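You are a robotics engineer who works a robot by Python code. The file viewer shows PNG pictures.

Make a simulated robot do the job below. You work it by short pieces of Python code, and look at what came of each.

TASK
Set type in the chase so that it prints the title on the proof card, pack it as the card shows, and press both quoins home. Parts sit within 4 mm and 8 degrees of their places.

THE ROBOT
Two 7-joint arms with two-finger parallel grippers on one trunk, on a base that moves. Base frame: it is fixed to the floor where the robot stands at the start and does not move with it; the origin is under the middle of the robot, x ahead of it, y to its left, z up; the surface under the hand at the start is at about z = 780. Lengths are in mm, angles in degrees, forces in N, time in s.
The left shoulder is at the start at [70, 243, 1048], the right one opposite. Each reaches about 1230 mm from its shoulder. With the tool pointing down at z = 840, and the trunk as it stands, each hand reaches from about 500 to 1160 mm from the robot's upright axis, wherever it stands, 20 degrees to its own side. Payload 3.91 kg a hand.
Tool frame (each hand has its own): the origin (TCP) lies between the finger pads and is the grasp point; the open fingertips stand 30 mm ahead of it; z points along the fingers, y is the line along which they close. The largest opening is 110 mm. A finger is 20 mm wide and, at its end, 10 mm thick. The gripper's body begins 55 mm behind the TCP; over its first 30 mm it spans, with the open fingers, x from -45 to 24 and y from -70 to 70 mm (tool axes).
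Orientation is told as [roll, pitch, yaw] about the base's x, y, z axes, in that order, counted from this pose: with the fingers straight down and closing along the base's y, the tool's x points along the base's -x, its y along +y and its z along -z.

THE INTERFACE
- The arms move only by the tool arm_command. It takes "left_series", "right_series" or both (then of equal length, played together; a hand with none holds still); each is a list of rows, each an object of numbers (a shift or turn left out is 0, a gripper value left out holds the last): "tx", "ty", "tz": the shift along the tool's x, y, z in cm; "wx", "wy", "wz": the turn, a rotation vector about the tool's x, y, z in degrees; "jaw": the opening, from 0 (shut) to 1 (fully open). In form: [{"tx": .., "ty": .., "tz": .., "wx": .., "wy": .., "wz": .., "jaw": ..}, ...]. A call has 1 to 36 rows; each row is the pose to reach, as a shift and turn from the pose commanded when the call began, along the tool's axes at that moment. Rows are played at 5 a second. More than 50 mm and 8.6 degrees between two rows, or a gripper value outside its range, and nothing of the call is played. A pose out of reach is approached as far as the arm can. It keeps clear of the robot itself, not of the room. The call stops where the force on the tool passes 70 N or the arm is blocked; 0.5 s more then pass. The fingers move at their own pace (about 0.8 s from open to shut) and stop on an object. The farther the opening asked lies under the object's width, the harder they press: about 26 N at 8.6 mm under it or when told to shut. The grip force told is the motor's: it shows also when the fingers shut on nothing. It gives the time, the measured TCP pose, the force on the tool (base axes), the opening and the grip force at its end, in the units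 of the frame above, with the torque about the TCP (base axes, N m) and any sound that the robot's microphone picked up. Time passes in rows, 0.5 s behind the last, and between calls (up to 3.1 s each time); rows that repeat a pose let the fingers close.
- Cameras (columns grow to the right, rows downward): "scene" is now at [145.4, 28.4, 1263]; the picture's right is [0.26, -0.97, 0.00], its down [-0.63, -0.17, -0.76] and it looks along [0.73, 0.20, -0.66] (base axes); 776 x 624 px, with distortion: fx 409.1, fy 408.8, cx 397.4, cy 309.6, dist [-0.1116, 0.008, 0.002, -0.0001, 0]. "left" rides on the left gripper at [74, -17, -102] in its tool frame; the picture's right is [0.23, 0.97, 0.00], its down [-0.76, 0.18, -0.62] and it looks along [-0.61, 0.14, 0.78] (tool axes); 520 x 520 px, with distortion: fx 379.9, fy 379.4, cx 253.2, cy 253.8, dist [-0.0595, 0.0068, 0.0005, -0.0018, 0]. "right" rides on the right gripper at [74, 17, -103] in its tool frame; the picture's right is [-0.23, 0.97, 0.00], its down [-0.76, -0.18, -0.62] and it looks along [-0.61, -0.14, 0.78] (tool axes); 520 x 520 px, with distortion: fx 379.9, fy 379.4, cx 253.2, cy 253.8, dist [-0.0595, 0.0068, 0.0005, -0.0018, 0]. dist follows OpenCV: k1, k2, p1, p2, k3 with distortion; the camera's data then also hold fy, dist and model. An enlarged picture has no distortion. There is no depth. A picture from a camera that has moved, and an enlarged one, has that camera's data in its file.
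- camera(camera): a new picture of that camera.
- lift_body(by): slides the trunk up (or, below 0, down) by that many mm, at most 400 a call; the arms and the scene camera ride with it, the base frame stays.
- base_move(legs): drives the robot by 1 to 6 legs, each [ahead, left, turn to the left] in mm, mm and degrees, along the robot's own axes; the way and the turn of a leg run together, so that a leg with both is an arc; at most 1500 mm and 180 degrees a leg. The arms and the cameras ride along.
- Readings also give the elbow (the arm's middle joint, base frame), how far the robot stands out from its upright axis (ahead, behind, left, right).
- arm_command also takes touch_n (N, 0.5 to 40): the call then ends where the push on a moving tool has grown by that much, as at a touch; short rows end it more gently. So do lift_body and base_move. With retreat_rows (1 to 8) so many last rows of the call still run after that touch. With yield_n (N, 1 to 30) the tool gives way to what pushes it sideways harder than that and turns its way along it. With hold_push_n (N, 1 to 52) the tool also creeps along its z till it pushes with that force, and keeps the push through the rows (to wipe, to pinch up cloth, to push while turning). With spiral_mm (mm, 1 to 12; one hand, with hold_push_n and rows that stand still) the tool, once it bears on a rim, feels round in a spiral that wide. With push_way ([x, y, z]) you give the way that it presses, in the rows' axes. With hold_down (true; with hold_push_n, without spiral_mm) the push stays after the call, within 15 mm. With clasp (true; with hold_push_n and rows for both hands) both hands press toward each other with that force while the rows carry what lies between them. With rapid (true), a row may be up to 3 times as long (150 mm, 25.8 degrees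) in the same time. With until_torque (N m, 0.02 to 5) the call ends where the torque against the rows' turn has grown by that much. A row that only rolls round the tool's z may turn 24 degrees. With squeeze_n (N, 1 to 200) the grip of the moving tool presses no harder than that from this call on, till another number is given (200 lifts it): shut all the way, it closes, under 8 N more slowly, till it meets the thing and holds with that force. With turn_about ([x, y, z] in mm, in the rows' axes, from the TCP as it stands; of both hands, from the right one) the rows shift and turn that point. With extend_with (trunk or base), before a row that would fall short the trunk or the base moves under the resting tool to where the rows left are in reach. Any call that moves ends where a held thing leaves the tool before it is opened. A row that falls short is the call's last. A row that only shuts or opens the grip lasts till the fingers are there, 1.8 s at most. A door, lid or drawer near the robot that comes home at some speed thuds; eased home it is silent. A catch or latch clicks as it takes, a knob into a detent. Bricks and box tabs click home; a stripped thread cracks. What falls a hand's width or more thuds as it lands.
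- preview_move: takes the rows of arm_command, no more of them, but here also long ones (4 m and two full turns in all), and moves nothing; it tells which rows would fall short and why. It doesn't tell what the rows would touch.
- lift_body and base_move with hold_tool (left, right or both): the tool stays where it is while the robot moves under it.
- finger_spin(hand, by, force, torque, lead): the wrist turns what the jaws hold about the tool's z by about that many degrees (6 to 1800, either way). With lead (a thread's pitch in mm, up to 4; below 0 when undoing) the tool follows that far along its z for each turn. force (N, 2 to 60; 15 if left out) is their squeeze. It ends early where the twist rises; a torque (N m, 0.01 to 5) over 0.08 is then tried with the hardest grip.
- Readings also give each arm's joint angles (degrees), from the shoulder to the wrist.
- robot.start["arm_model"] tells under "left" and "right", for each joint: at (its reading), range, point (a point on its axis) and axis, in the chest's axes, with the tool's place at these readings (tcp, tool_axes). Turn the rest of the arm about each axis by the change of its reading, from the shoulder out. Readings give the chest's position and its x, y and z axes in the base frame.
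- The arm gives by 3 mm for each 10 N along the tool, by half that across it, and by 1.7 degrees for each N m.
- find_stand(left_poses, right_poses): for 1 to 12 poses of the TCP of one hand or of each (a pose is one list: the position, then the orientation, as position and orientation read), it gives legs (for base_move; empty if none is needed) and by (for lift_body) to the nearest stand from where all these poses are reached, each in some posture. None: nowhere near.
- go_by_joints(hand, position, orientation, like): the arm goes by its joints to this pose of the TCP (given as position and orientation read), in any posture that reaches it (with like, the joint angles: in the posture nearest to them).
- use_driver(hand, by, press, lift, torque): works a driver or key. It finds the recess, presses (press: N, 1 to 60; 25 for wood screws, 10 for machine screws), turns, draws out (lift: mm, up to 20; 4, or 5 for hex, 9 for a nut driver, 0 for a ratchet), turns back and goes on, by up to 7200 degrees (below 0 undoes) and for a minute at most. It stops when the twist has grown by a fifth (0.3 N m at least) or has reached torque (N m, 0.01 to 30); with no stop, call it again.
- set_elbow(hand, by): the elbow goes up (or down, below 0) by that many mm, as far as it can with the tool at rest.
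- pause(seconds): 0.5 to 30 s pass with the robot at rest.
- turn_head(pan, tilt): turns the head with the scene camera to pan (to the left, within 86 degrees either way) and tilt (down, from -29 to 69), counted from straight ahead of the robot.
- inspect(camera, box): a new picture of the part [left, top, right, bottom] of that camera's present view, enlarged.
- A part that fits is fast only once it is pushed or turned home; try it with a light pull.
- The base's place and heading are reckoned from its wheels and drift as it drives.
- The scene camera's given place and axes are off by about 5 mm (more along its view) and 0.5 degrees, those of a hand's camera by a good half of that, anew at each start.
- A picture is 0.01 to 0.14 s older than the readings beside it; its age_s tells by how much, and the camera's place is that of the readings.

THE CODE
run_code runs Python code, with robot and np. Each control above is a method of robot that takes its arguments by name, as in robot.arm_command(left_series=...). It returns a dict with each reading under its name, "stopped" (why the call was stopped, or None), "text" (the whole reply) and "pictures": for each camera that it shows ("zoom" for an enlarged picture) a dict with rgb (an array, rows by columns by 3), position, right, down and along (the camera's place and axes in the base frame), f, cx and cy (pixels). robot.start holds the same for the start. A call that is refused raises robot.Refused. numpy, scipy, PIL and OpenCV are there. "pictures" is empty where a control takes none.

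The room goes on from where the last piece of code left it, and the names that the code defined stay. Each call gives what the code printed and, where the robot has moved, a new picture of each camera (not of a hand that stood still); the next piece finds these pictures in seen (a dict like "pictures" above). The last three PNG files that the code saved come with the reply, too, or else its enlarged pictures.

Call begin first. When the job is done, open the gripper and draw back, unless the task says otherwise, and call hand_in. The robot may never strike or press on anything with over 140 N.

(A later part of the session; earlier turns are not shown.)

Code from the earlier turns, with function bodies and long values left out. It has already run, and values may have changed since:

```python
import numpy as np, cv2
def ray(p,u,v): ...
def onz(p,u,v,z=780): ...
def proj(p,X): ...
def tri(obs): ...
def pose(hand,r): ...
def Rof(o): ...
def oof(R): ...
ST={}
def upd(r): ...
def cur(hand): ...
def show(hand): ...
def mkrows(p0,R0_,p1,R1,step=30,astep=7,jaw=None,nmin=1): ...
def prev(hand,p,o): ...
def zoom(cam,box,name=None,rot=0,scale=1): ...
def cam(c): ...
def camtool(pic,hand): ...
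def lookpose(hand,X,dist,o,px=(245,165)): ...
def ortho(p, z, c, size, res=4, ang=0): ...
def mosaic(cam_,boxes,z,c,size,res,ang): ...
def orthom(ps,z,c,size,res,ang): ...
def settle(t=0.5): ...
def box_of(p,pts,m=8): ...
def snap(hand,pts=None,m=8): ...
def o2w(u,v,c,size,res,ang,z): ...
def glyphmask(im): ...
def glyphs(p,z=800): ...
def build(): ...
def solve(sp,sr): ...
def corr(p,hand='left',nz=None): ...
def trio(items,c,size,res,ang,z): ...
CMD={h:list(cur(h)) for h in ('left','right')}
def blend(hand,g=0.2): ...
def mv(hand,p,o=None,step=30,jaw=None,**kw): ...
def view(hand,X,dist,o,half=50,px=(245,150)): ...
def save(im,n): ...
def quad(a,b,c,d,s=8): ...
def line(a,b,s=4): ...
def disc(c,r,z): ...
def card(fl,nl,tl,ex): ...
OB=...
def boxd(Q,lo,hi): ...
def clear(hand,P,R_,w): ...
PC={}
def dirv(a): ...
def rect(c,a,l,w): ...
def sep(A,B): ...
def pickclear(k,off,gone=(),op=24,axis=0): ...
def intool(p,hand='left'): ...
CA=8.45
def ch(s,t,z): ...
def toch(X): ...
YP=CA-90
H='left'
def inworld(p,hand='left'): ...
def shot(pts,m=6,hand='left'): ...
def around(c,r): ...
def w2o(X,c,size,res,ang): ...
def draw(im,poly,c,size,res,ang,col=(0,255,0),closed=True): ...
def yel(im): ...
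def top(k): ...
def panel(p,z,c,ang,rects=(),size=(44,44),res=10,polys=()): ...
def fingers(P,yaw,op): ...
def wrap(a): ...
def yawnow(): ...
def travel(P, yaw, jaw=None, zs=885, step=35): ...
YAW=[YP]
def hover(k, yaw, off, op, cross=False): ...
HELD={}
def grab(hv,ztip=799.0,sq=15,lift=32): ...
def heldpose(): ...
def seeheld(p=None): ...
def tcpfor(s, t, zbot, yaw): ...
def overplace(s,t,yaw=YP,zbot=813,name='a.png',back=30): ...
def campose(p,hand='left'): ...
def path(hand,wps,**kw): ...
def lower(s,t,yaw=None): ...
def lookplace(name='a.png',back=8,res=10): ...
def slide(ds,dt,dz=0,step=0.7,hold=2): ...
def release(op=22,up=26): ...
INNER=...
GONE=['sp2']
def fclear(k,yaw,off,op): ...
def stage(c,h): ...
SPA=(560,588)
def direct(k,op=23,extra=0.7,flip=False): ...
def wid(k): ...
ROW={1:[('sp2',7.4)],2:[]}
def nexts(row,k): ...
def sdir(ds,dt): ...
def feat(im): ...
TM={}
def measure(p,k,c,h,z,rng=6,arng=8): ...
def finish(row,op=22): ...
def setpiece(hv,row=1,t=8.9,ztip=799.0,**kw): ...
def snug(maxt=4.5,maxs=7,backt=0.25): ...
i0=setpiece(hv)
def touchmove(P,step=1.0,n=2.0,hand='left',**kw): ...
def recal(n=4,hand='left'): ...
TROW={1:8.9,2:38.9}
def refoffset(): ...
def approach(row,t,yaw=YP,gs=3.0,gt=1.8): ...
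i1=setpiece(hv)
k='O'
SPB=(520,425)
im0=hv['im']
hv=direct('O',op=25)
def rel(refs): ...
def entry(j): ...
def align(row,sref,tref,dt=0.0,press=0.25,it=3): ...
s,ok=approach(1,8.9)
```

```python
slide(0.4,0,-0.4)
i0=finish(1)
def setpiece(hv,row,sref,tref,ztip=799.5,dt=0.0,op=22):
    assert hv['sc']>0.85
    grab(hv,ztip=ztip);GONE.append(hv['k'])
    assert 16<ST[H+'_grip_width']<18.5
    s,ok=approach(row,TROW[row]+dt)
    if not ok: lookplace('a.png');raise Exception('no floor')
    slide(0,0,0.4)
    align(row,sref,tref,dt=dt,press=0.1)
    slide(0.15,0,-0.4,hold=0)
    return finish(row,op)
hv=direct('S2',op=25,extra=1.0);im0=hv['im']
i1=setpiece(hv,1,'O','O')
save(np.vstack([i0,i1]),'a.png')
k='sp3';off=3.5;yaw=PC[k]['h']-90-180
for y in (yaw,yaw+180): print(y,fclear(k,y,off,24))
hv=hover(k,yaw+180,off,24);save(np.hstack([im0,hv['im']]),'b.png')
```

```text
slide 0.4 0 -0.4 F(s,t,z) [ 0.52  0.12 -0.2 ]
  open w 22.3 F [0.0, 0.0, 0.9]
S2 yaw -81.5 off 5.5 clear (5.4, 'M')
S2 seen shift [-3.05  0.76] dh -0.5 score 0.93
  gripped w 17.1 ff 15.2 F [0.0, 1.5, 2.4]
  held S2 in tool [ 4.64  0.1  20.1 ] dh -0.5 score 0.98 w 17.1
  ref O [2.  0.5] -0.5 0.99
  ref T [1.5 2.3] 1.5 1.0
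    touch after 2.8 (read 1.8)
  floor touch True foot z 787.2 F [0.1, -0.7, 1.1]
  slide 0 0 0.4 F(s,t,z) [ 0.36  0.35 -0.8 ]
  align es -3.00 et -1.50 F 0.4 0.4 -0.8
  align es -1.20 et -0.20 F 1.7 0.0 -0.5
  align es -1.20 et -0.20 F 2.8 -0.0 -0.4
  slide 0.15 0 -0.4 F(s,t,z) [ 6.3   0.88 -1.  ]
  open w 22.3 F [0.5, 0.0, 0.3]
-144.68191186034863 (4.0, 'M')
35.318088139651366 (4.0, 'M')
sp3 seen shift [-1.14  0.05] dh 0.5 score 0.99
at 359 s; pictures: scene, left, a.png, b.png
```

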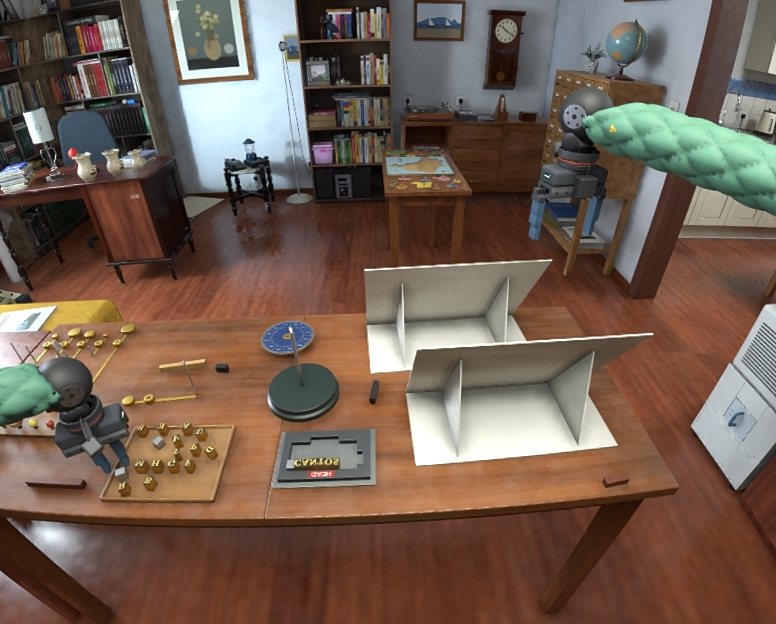

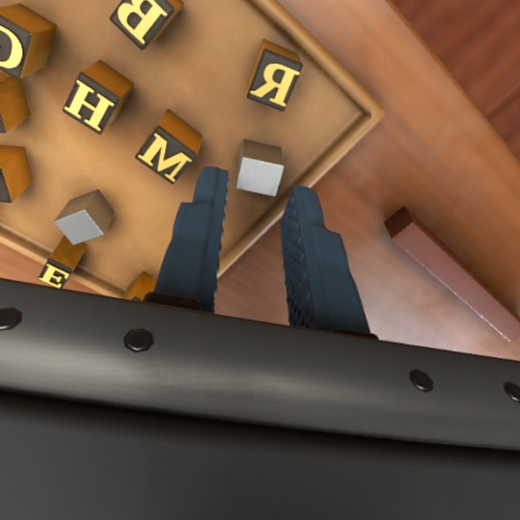

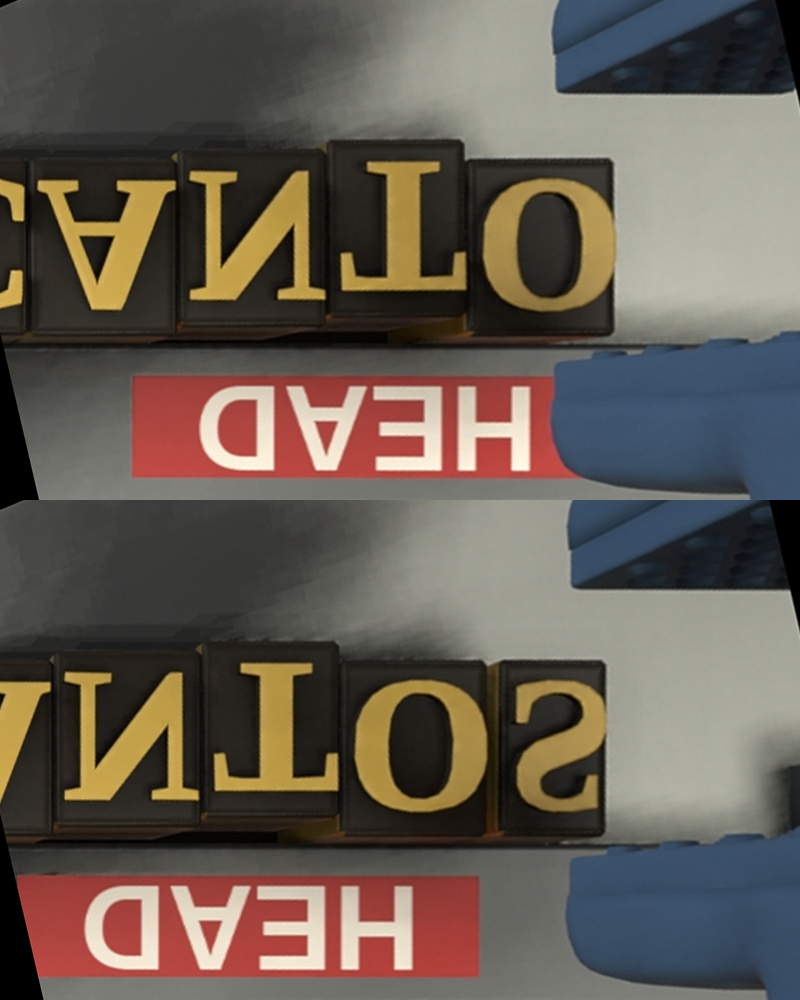

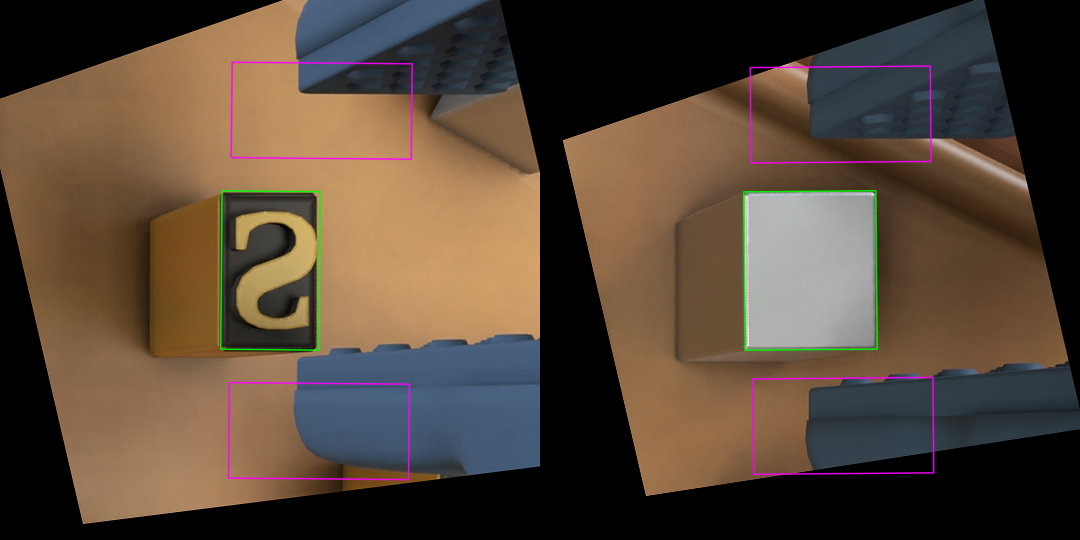

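```python
hv['P']=hv['P']+1.3*dirv(hv['yaw']);hv['off']=4.8
grab(hv,ztip=799.5);GONE.append('sp3')
HELD.update(oy=0.2)
_seeheld=seeheld
def seeheld(p=None):
    if not HELD['k'].startswith('sp'): return _seeheld(p)
    c,h=heldpose();p=shot(around(c,22))
    return panel(p,c[2],c,yawnow()+90,[rect(c,h,17.6,14.8)],size=(40,60),res=9)
s,ok=approach(1,8.9);assert ok
slide(0,0,0.4)
o,p=rel([entry('S2'),entry('O')]);print(o,s)
lookplace('a.png',back=14)
```

```text
gripped w 17.1 ff 14.9 F [-0.4, -0.9, 2.8]
  ref S2 [2.8 1.8] -1.0 0.99
  ref O [1.7 1.8] -0.5 0.99
    touch after 2.0 (read 1.7)
  floor touch True foot z 788.0 F [-0.3, 1.0, 0.5]
  slide 0 0 0.4 F(s,t,z) [ 0.56 -0.29  0.5 ]
{'held': array([109.9,  12.5]), 'S2': array([1.5, 0.2]), 'O': array([0.7, 0.3])} 104.1
  piece at [109.9   12.5  808.38]
at 374 s; pictures: scene, left, a.png
```

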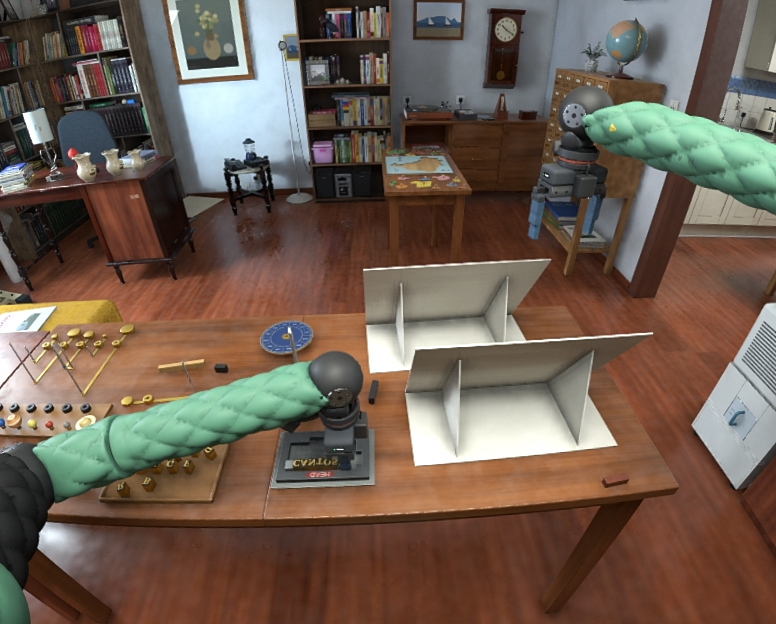

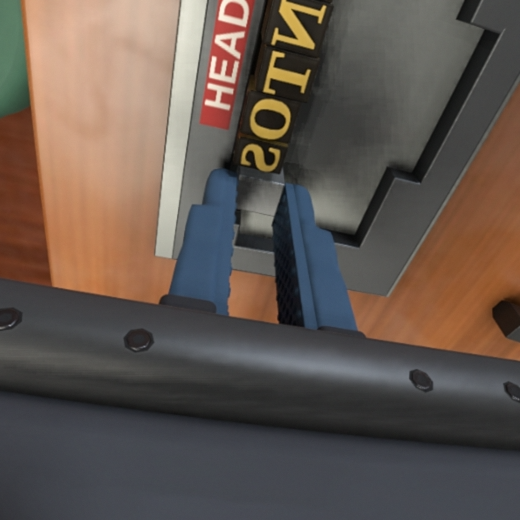

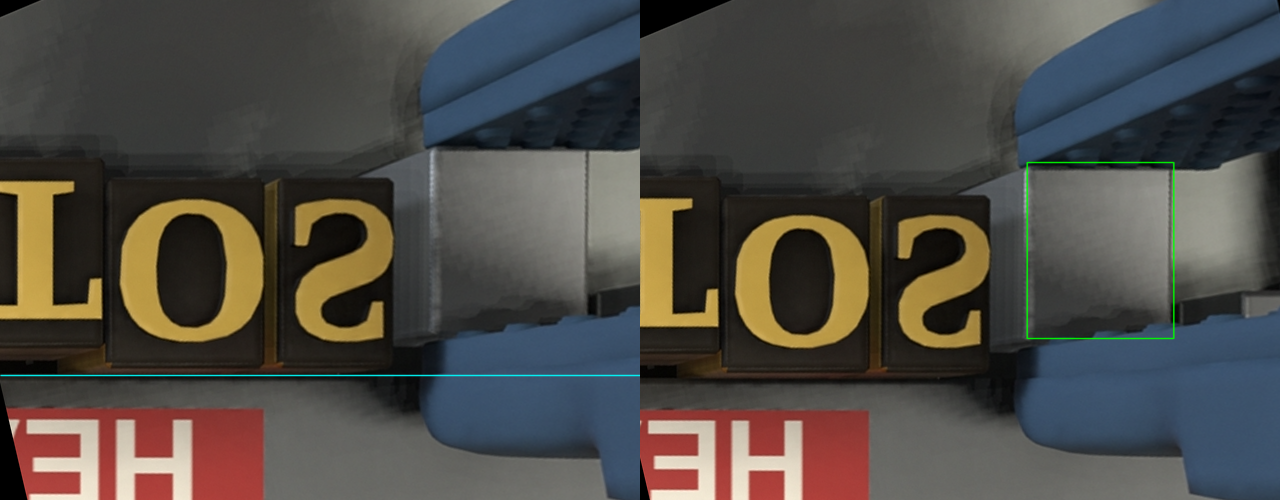

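```python
slide(0,-2.9);slide(-5.2,0)
o,p=rel([entry('S2'),entry('O')]);print(o)
lookplace('a.png',back=14)
```

```text
slide 0 -2.9 0 F(s,t,z) [ 0.15 -0.33 -0.5 ]
  slide -5.2 0 0 F(s,t,z) [1.13 0.14 0.1 ]
{'held': array([104.7,   9.6]), 'S2': array([-0. ,  0.5]), 'O': array([0.3, 0.6])}
  piece at [104.7    9.6  808.38]
at 378 s; pictures: scene, left, a.png
```

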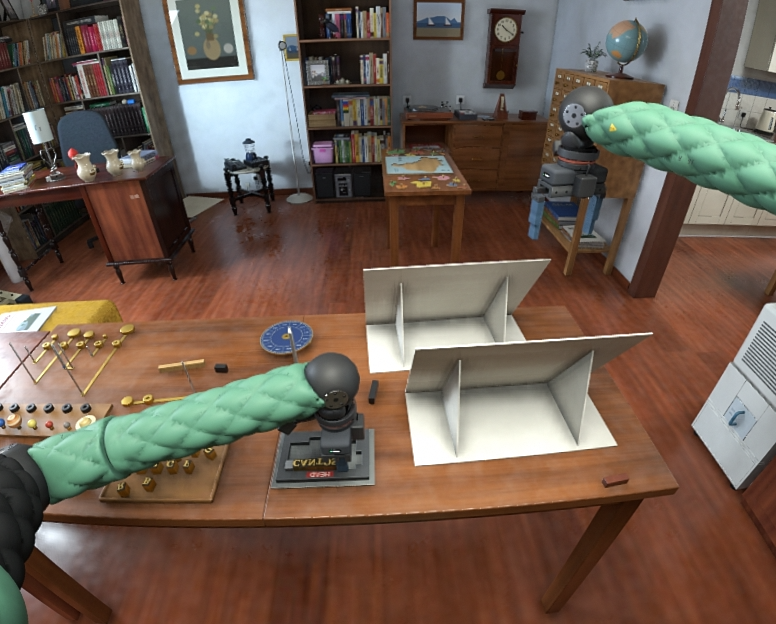

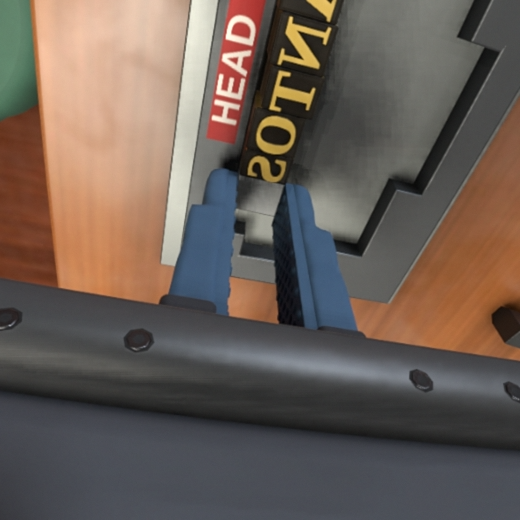

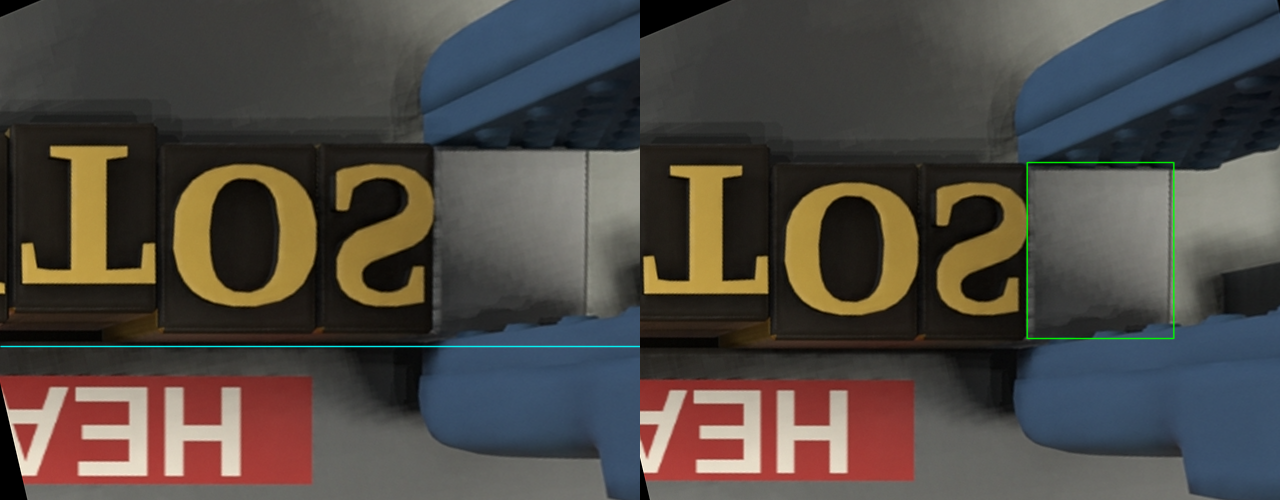

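```python
slide(0.1,0,-0.4,hold=0)
i0=finish(1);HELD.clear()
RGc=np.array([822.4,621.6,797]);RGa=17.9
travel([700,450,960],-72.1,jaw=26,zs=960)
travel([RGc[0],RGc[1],900],RGa-90,jaw=26,zs=960)
recal(2)
p=shot(around(RGc,70),2);full=inworld(cam(H))
save(panel(p,797,RGc,RGa,[rect(RGc,RGa,11.8,112)],size=(150,60),res=9),'a.png');save(i0,'b.png')
print(clear(H,np.array([RGc[0],RGc[1],818]),Rof([0,0,RGa-90]),26));show(H)
```

```text
slide 0.1 0 -0.4 F(s,t,z) [ 1.36 -0.4   0.2 ]
  open w 22.4 F [0.3, 0.2, 0.2]
  recal [-0.01 -0.74  2.03] [0.4  0.62 0.89]
(29.0, 'rod1', 'body')
left p [823.3, 622.1, 902.9] o [0.0, 0.0, -72.2] F [-0.1, -0.2, 0.3] w 26.1 ff 0.1 j [58.3, 62.1, -59.3, 80.0, 75.3, -89.1, -58.1] elb [322.6, 707.2, 1117.9] stop None
at 390 s; pictures: scene, left, a.png, b.png
```

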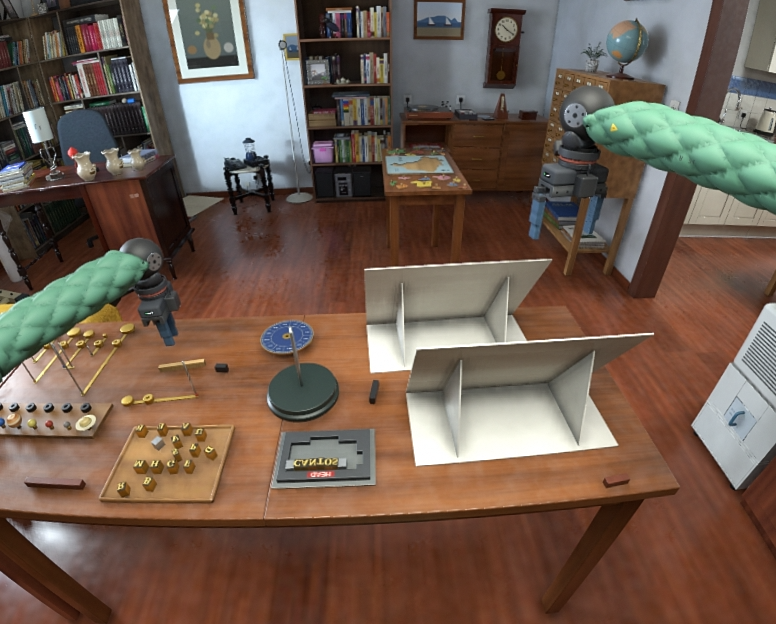

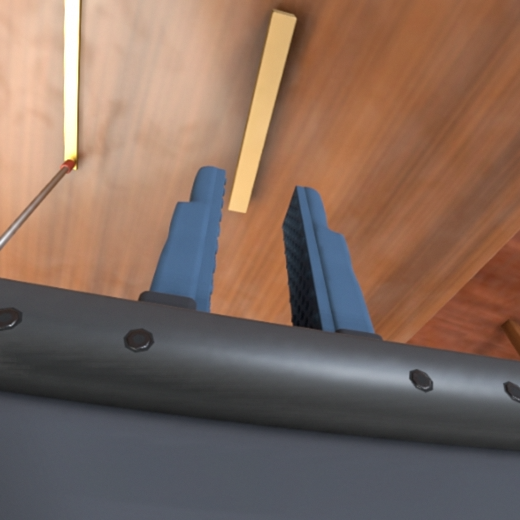

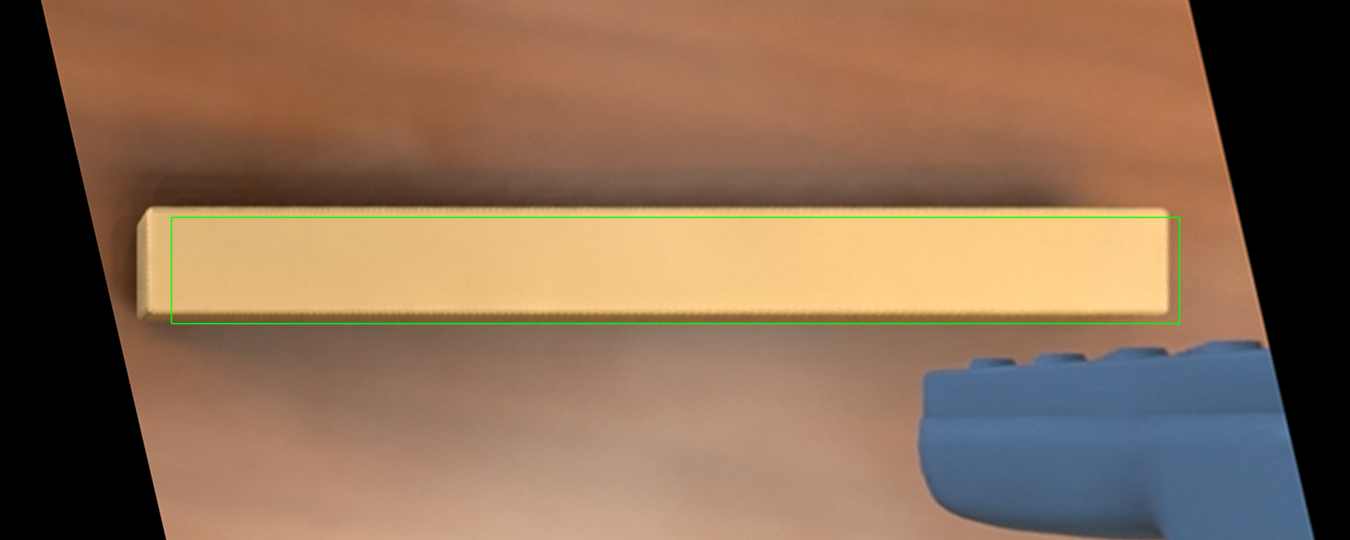

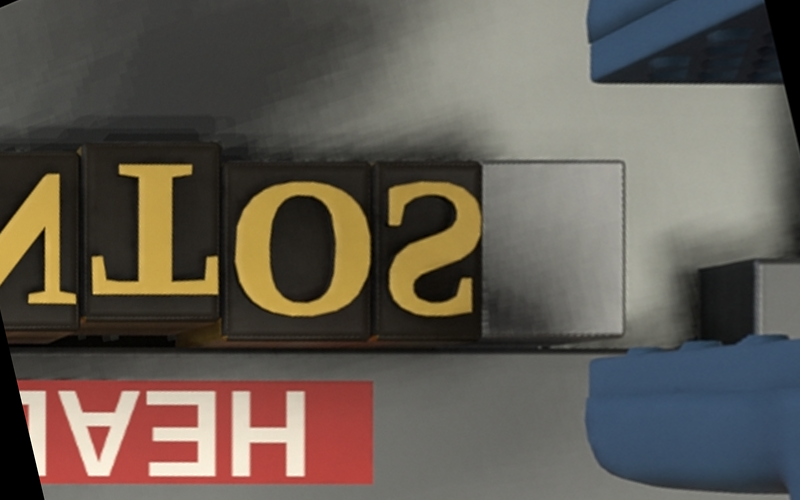

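```python
rb=onz(full,70,165,785);print('rod base',rb)
OB['rod1']=line([rb[0],rb[1],780],[rb[0],rb[1],885])
RGc=RGc+1.8*dirv(RGa+90)+1.0*dirv(RGa)
_top=top
TOPS=dict(reglet=801.0,long=800.5,short=800.5,qs=806.0,ql=806.0)
def top(k): return TOPS[k] if k in TOPS else _top(k)
def grabbar(k,c,yaw,ztop,ztip,off=0,sq=20,lift=60):
    P=np.array([c[0],c[1],0])+off*dirv(yaw);o=[0,0,yaw];z0=CMD[H][0][2]
    path(H,[([P[0],P[1],z0],o,10),([P[0],P[1],min(z0,ztop+38)],o,15)],quiet=True,hold=1,g=0.1);YAW[0]=yaw
    if touchmove([P[0],P[1],ztip+30],4,4,hand=H): 
        show(H);mv(H,CMD[H][0]+[0,0,20],None,quiet=True);raise Exception('touched on the way down')
    path(H,[([P[0],P[1],ztip+30],o,4,0)],hold=5,squeeze_n=sq,quiet=True,g=0.0)
    print('  gripped w',ST[H+'_grip_width'],'ff',ST[H+'_finger_force'],'F',ST[H+'_force'])
    path(H,[([P[0],P[1],ztip+38],o,4),([P[0],P[1],ztip+30+lift],o,15)],quiet=True,g=0.1)
    HELD.clear();HELD.update(k=k,dz=ztip+30-ztop,off=off,dh=90,ox=off,oy=0.2)
grabbar('reglet',RGc,RGa-90,797,788.5,lift=140)
path(H,[([640,560,960],[0,0,YP],30)],quiet=True);YAW[0]=YP
travel(tcpfor(57+3,42,818,YP),YP,zs=940)
recal(2)
c,h=heldpose();p=shot(around(c,66),2);print(toch(c))
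save(np.vstack([panel(p,c[2],c,CA,[rect(c,CA,11.9,113.5)],size=(150,50),res=8),panel(p,796.7,c,CA,[],size=(150,100),res=8,polys=[INNER])]),'a.png')
```

```text
rod base [735.51 539.06 785.  ]
  gripped w 11.4 ff 17.0 F [0.1, -0.8, 0.5]
  recal [-1.04 -0.44 -0.59] [0.36 0.7  0.52]
[ 60.25  41.53 832.27]
at 405 s; pictures: scene, left, a.png
```

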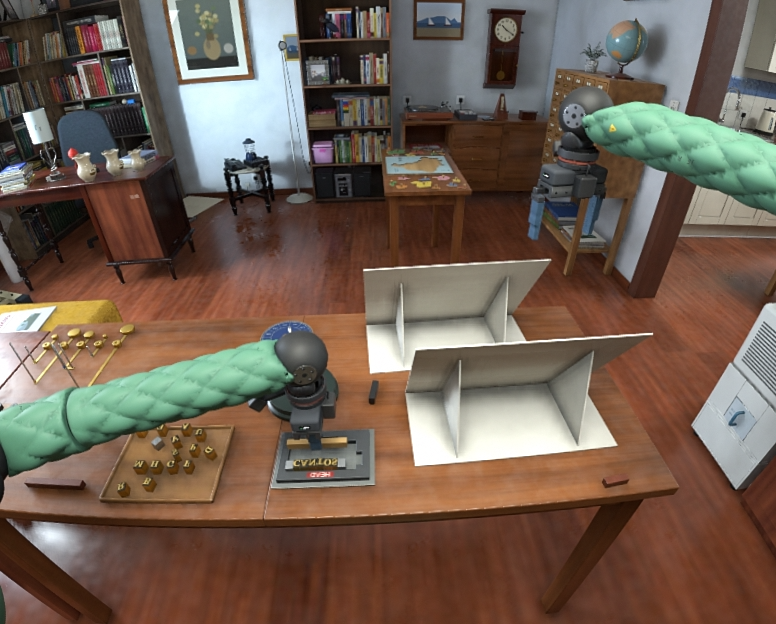

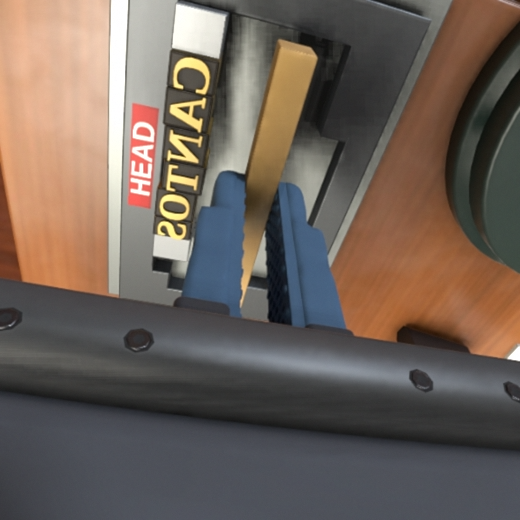

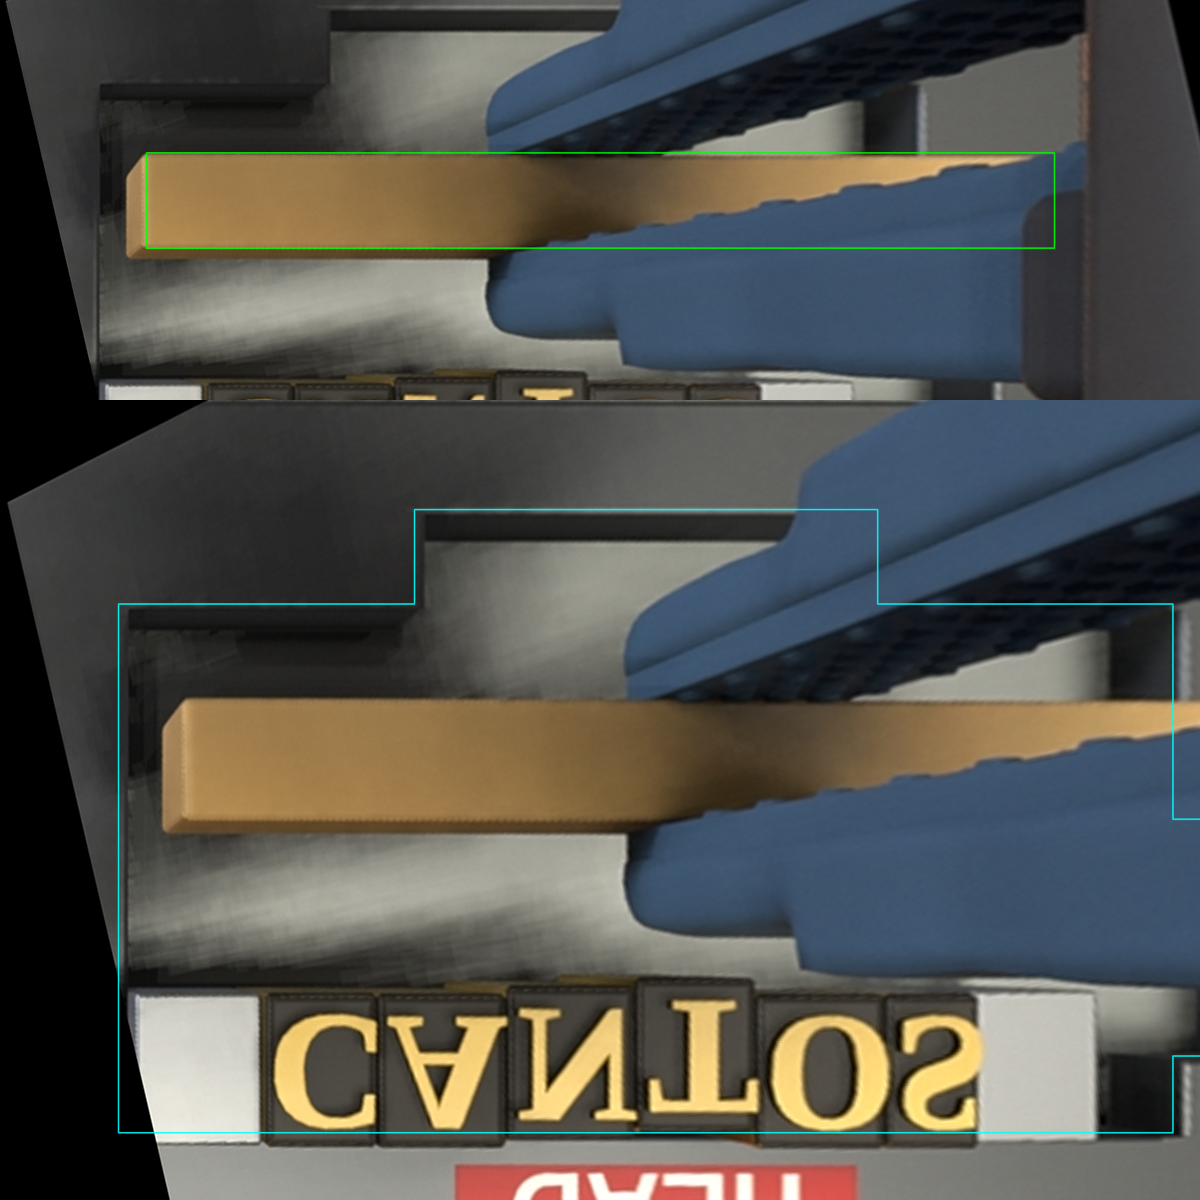

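```python
ok=lower(60.7,40.3);assert ok
slide(0,0,0.3)
touchmove(CMD[H][0]+sdir(-5,0),0.5,2.5);slide(0.3,0,-0.3,hold=0)
print(toch(heldpose()[0]))
release(17,up=35);HELD.clear()
travel(ch(57,62,850),CA,jaw=22,zs=860)
recal(2)
p=shot(around(ch(60,30,800),66),2)
save(np.vstack([panel(p,801,ch(66,36,0),CA,fingers(ch(60,62,0),CA,22),size=(160,100),res=7,polys=[INNER])]),'a.png');show(H)
```

```text
touch after 3.6 (read 4.0)
  floor touch True foot z 786.4 F [0.2, -0.1, 1.5]
  slide 0 0 0.3 F(s,t,z) [ 0.63 -0.5  -0.9 ]
    touch after 2.3 (read 3.4)
  slide 0.3 0 -0.3 F(s,t,z) [-0.53  0.48  1.3 ]
[ 58.7   40.3  801.42]
  open w 17.1 F [0.7, 0.8, 0.3]
  recal [1.2  0.39 0.24] [0.43 0.43 0.65]
left p [632.4, 219.5, 851.8] o [0.0, -0.1, 8.6] F [0.1, -1.1, -0.3] w 22.3 ff 0.0 j [42.0, 48.5, -55.6, 119.6, 61.0, -99.6, 67.7] elb [342.1, 626.8, 977.7] stop None
at 420 s; pictures: scene, left, a.png
```

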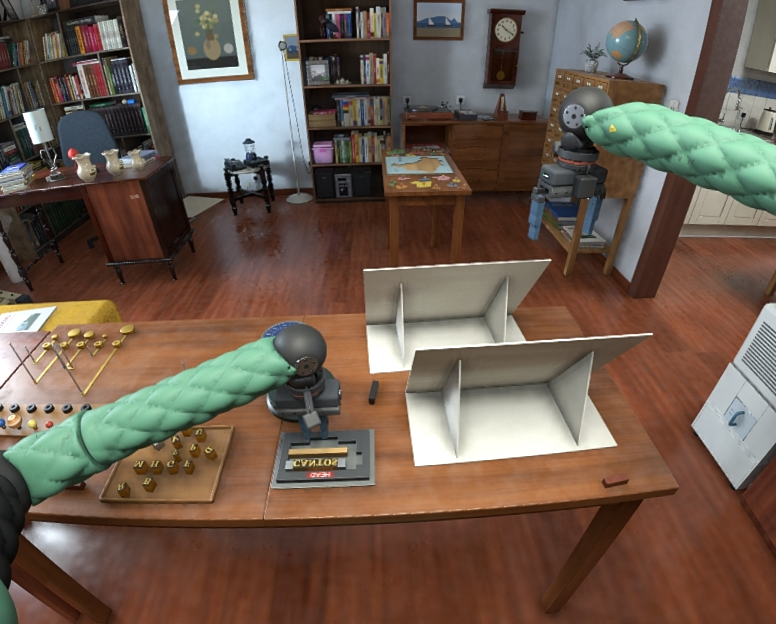

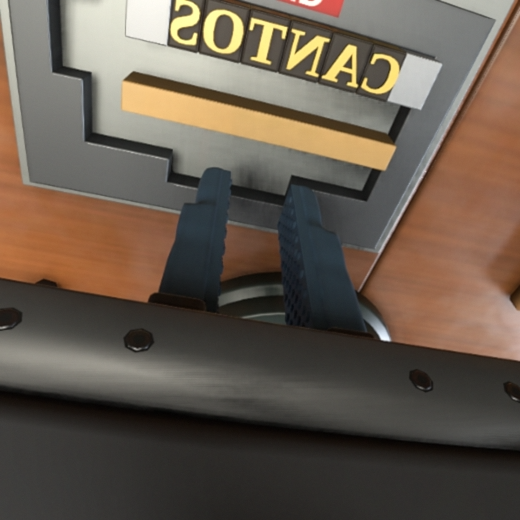

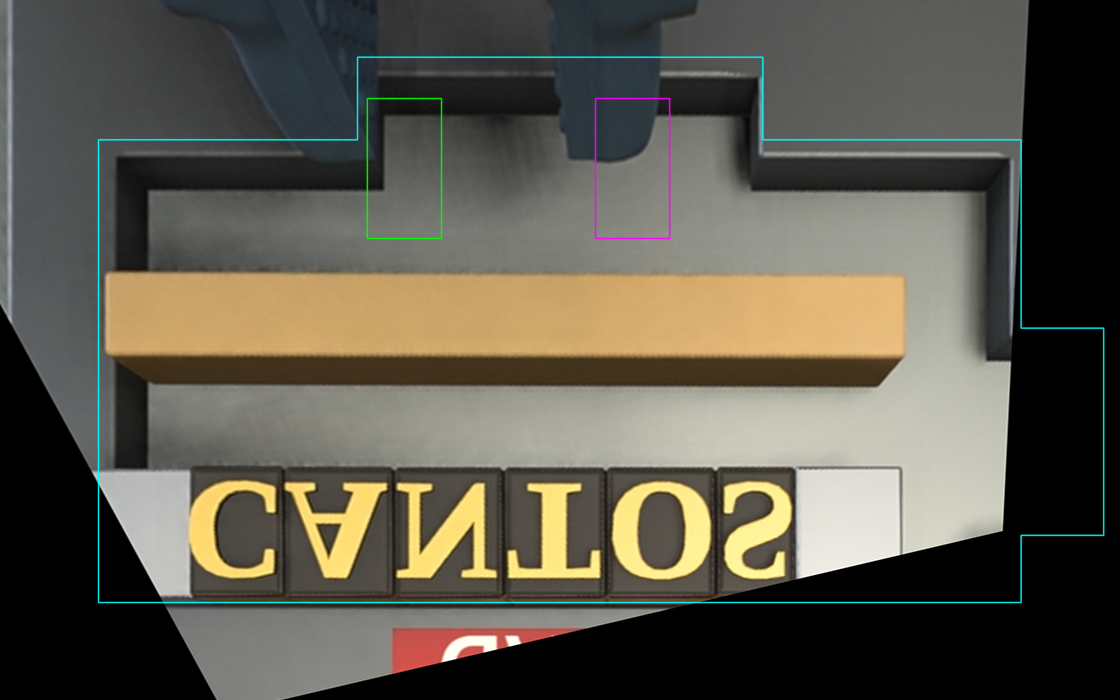

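```python
mv(H,ch(63,61,850),[0,0,CA],quiet=True,g=0)
assert not touchmove(ch(63,61,820),4,4)
assert not touchmove(ch(63,44,820),2,4)
touchmove(ch(63,36,820),0.5,3);print(toch(CMD[H][0]),ST[H+'_force'])
slide(0,2.5,0,step=1,hold=0)
mv(H,CMD[H][0]+[0,0,45],None,step=10,quiet=True)
mv(H,ch(57,35,880),[0,0,CA],jaw=60,quiet=True);settle()
p=shot(around(ch(60,30,800),75),2)
save(np.vstack([panel(p,801,ch(66,36,0),CA,[],size=(160,100),res=7,polys=[INNER])]),'a.png')
```

```text
touch after 4.3 (read 2.8)
[ 63.   39.7 820. ] [0.9, -0.3, 1.0]
  slide 0 2.5 0 F(s,t,z) [ 0.27 -0.24  0.5 ]
at 431 s; pictures: scene, left, a.png
```

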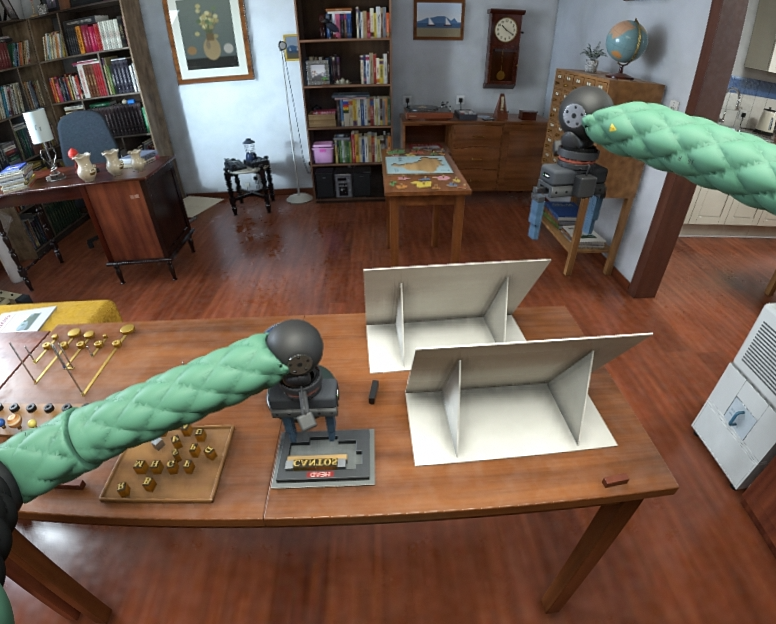

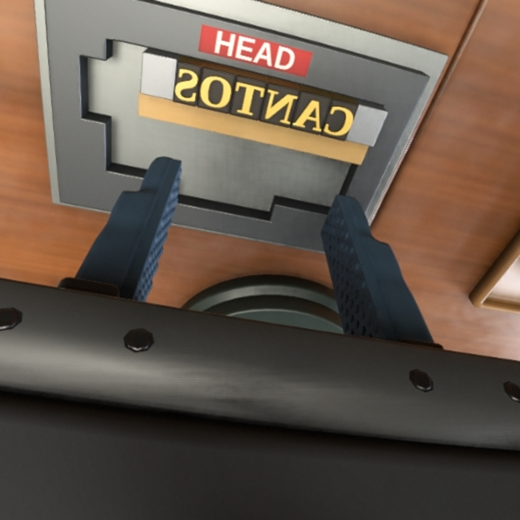

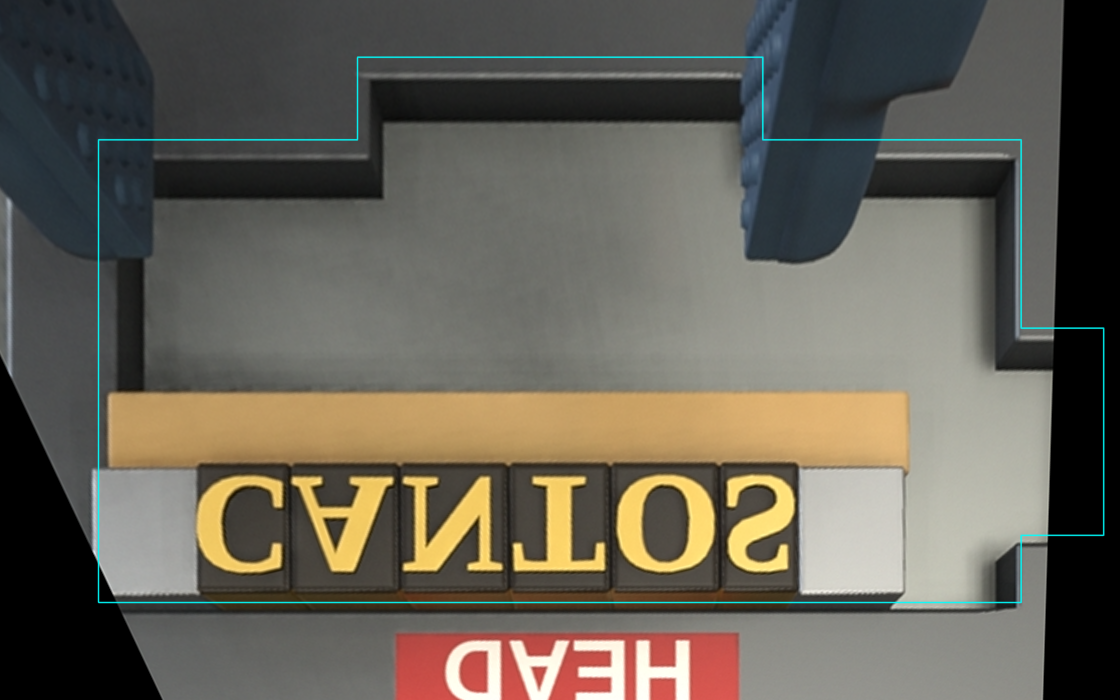

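```python
print(GONE)
for k in ('D','A1','A3','sp1','S1','E','R1','R2'):
    off=11.6-PC[k]['w']/2;h=PC[k]['h']
    print(k,round(h),'direct',fclear(k,h+90,off,23),'rev',fclear(k,h-90,off,23),'cross',[fclear(k,h,o,PC[k]['w']+6) for o in(-3,0,3)])
```

```text
['sp2', 'C', 'A2', 'N', 'T', 'O', 'S2', 'sp3']
D 71 direct (1.3, 'P') rev (5.2, 'P') cross [(11.4, 'F'), (11.4, 'F'), (10.4, 'P')]
A1 189 direct (2.3, 'A3') rev (-1.8, 'A3') cross [(5.8, 'U'), (5.8, 'U'), (5.8, 'U')]
A3 41 direct (1.6, 'S1') rev (0.8, 'A1') cross [(5.9, 'A1'), (3.4, 'A1'), (0.8, 'A1')]
sp1 340 direct (-1.7, 'E') rev (2.5, 'E') cross [(10.1, 'E'), (7.1, 'E'), (4.1, 'E')]
S1 43 direct (-9.1, 'G') rev (-0.9, 'G') cross [(-0.9, 'G'), (2.1, 'G'), (5.1, 'G')]
E 10 direct (-0.2, 'sp1') rev (-0.2, 'sp1') cross [(12.1, 'sp1'), (13.7, 'sp1'), (15.2, 'sp1')]
R1 5 direct (32.8, 'E') rev (24.2, 'E') cross [(18.1, 'E'), (17.8, 'E'), (17.6, 'E')]
R2 208 direct (14.7, 'M') rev (17.7, 'M') cross [(17.7, 'B'), (17.7, 'B'), (17.7, 'B')]
at 431 s; pictures: none, as the robot has not moved
```

```python
def refoffset():
    cand=[(r,k,s) for r in ROW for k,s in ROW[r] if not k.startswith('sp')]
    s0=toch(heldpose()[0])[0] if HELD else toch(CMD[H][0])[0]
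    cand=[c for c in cand if c[2]<s0+13]
    cand.sort(key=lambda c:abs(c[2]-(s0-15))+(0 if c[0]==1 else 100))
    out=[]
    for r,k,s in cand[:2]:
        c=ch(s,TROW[r],809.4);p=shot(around(c,20),2)
        c2,h2,sc=measure(p,k,c,CA+180,809.4,rng=5,arng=3)
        d=(toch(c2)-toch(c))[:2];print('  ref',k,d,round(wrap(h2-CA-180),1),round(sc,2))
        if sc>0.8: out.append(d)
    return np.mean(out,0) if out else np.zeros(2)
def restage(k,off=0):
    h=PC[k]['h'];yaw=(h-180+200)%360-200;op=PC[k]['w']+7
    print(k,'cross yaw',round(yaw),fclear(k,yaw,off,op))
    hv=hover(k,yaw,off,op);assert hv['sc']>0.85
    grab(hv);assert abs(ST[H+'_grip_width']-PC[k]['w']+0.4)<1
    stage(SPB,188.5);return hv['im']
TROW[2]=38.7
im0=restage('D')
hv=direct('D',op=25,extra=1.8);recal(2)
hv=direct('D',op=25,extra=1.8);assert hv['sc']>0.85
save(np.hstack([im0,hv['im']]),'a.png')
grab(hv,ztip=802.3);GONE.append('D')
travel(tcpfor(6.9+3,38.7+2,815,YP),YP)
im=seeheld();d=refoffset();save(im,'b.png')
```

```text
D cross yaw -109 (10.9, 'F')
D seen shift [1.58 1.46] dh 0.5 score 0.98
  gripped w 13.0 ff 14.8 F [-0.3, -0.9, -0.7]
    touch after 5.1 (read 3.7)
  staged D True [519.99 424.98 808.27] 13.0
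  open w 19.4 F [-0.2, -0.7, 0.0]
D yaw -81.5 off 4.9 clear (16.0, 'F')
D seen shift [0.89 0.84] dh 0.5 score 0.97
  recal [ 0.35 -0.91  0.4 ] [1.11 0.43 0.72]
D yaw -81.5 off 4.9 clear (16.0, 'F')
D seen shift [1.78 0.27] dh 0.0 score 0.96
  gripped w 17.1 ff 15.2 F [-0.1, -0.2, 2.5]
  held D in tool [ 6.18 -0.   22.9 ] dh -0.5 score 0.97 w 17.1
  ref C [1.  0.2] 1.5 0.99
at 469 s; pictures: scene, left, a.png, b.png
```

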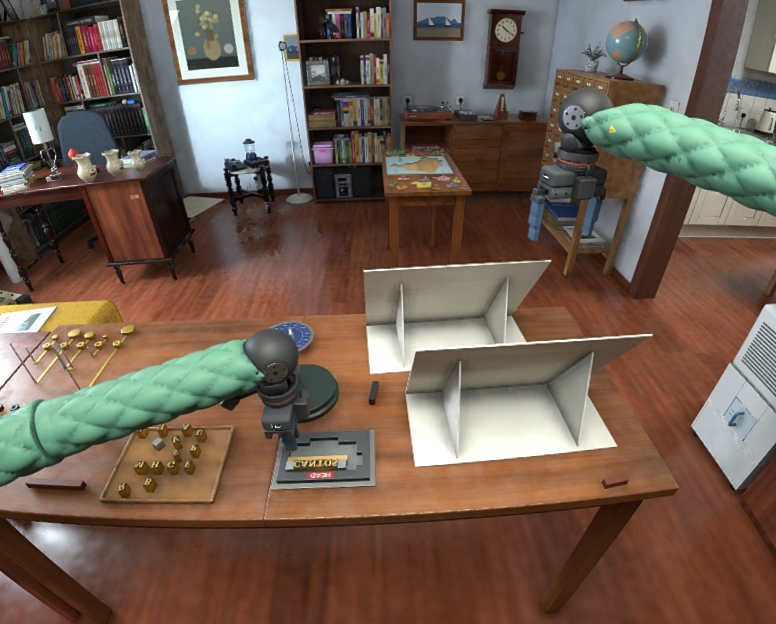

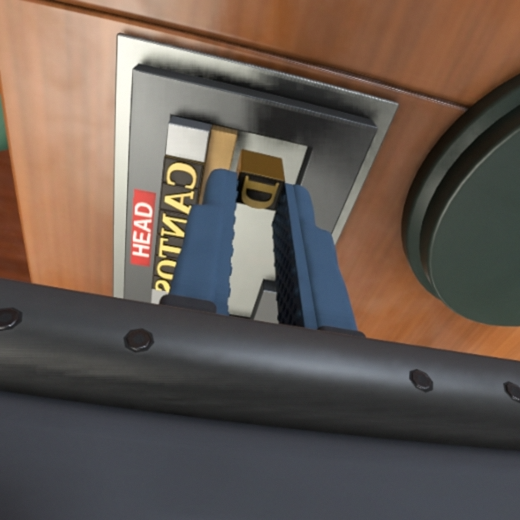

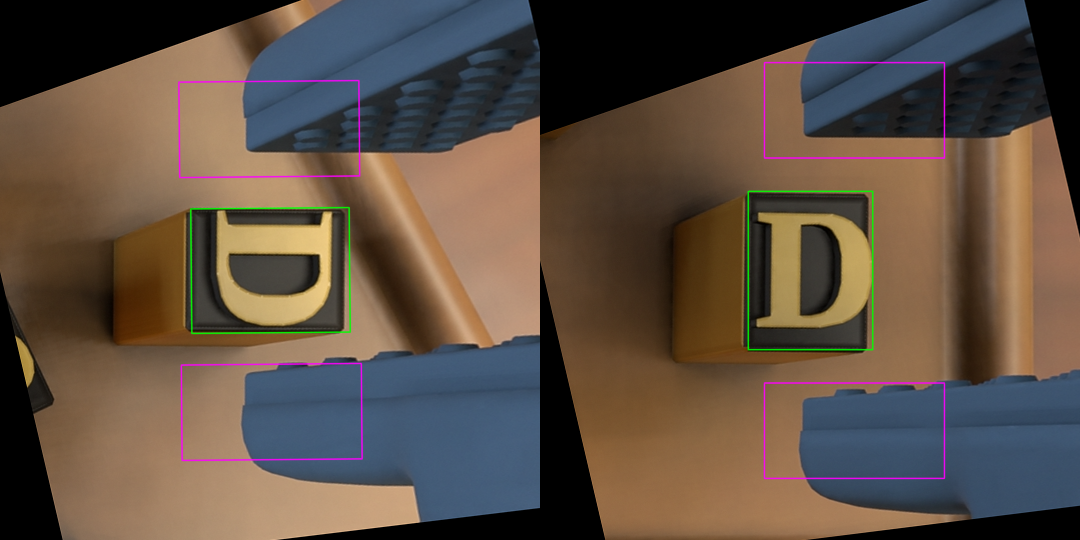

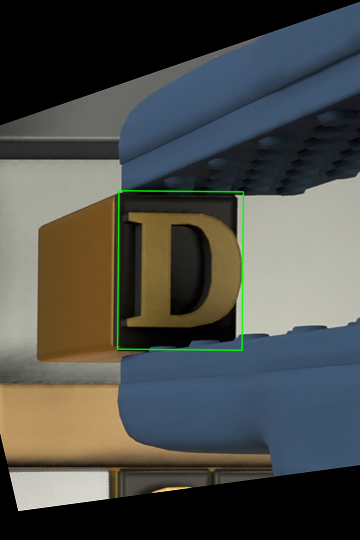

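```python
ok=lower(6.9+3+d[0],38.7+2+d[1]);assert ok
slide(0,0,0.4)
o,p=rel([entry('C')]);print(o)
lookplace('a.png',back=4)
```

```text
touch after 2.8 (read 1.5)
  floor touch True foot z 787.2 F [0.9, 0.2, 1.0]
  slide 0 0 0.4 F(s,t,z) [ 0.21 -0.64 -0.8 ]
{'held': array([10.8, 40.9]), 'C': array([-0.2,  0.6])}
  piece at [ 10.9  40.9 811. ]
at 473 s; pictures: scene, left, a.png
```

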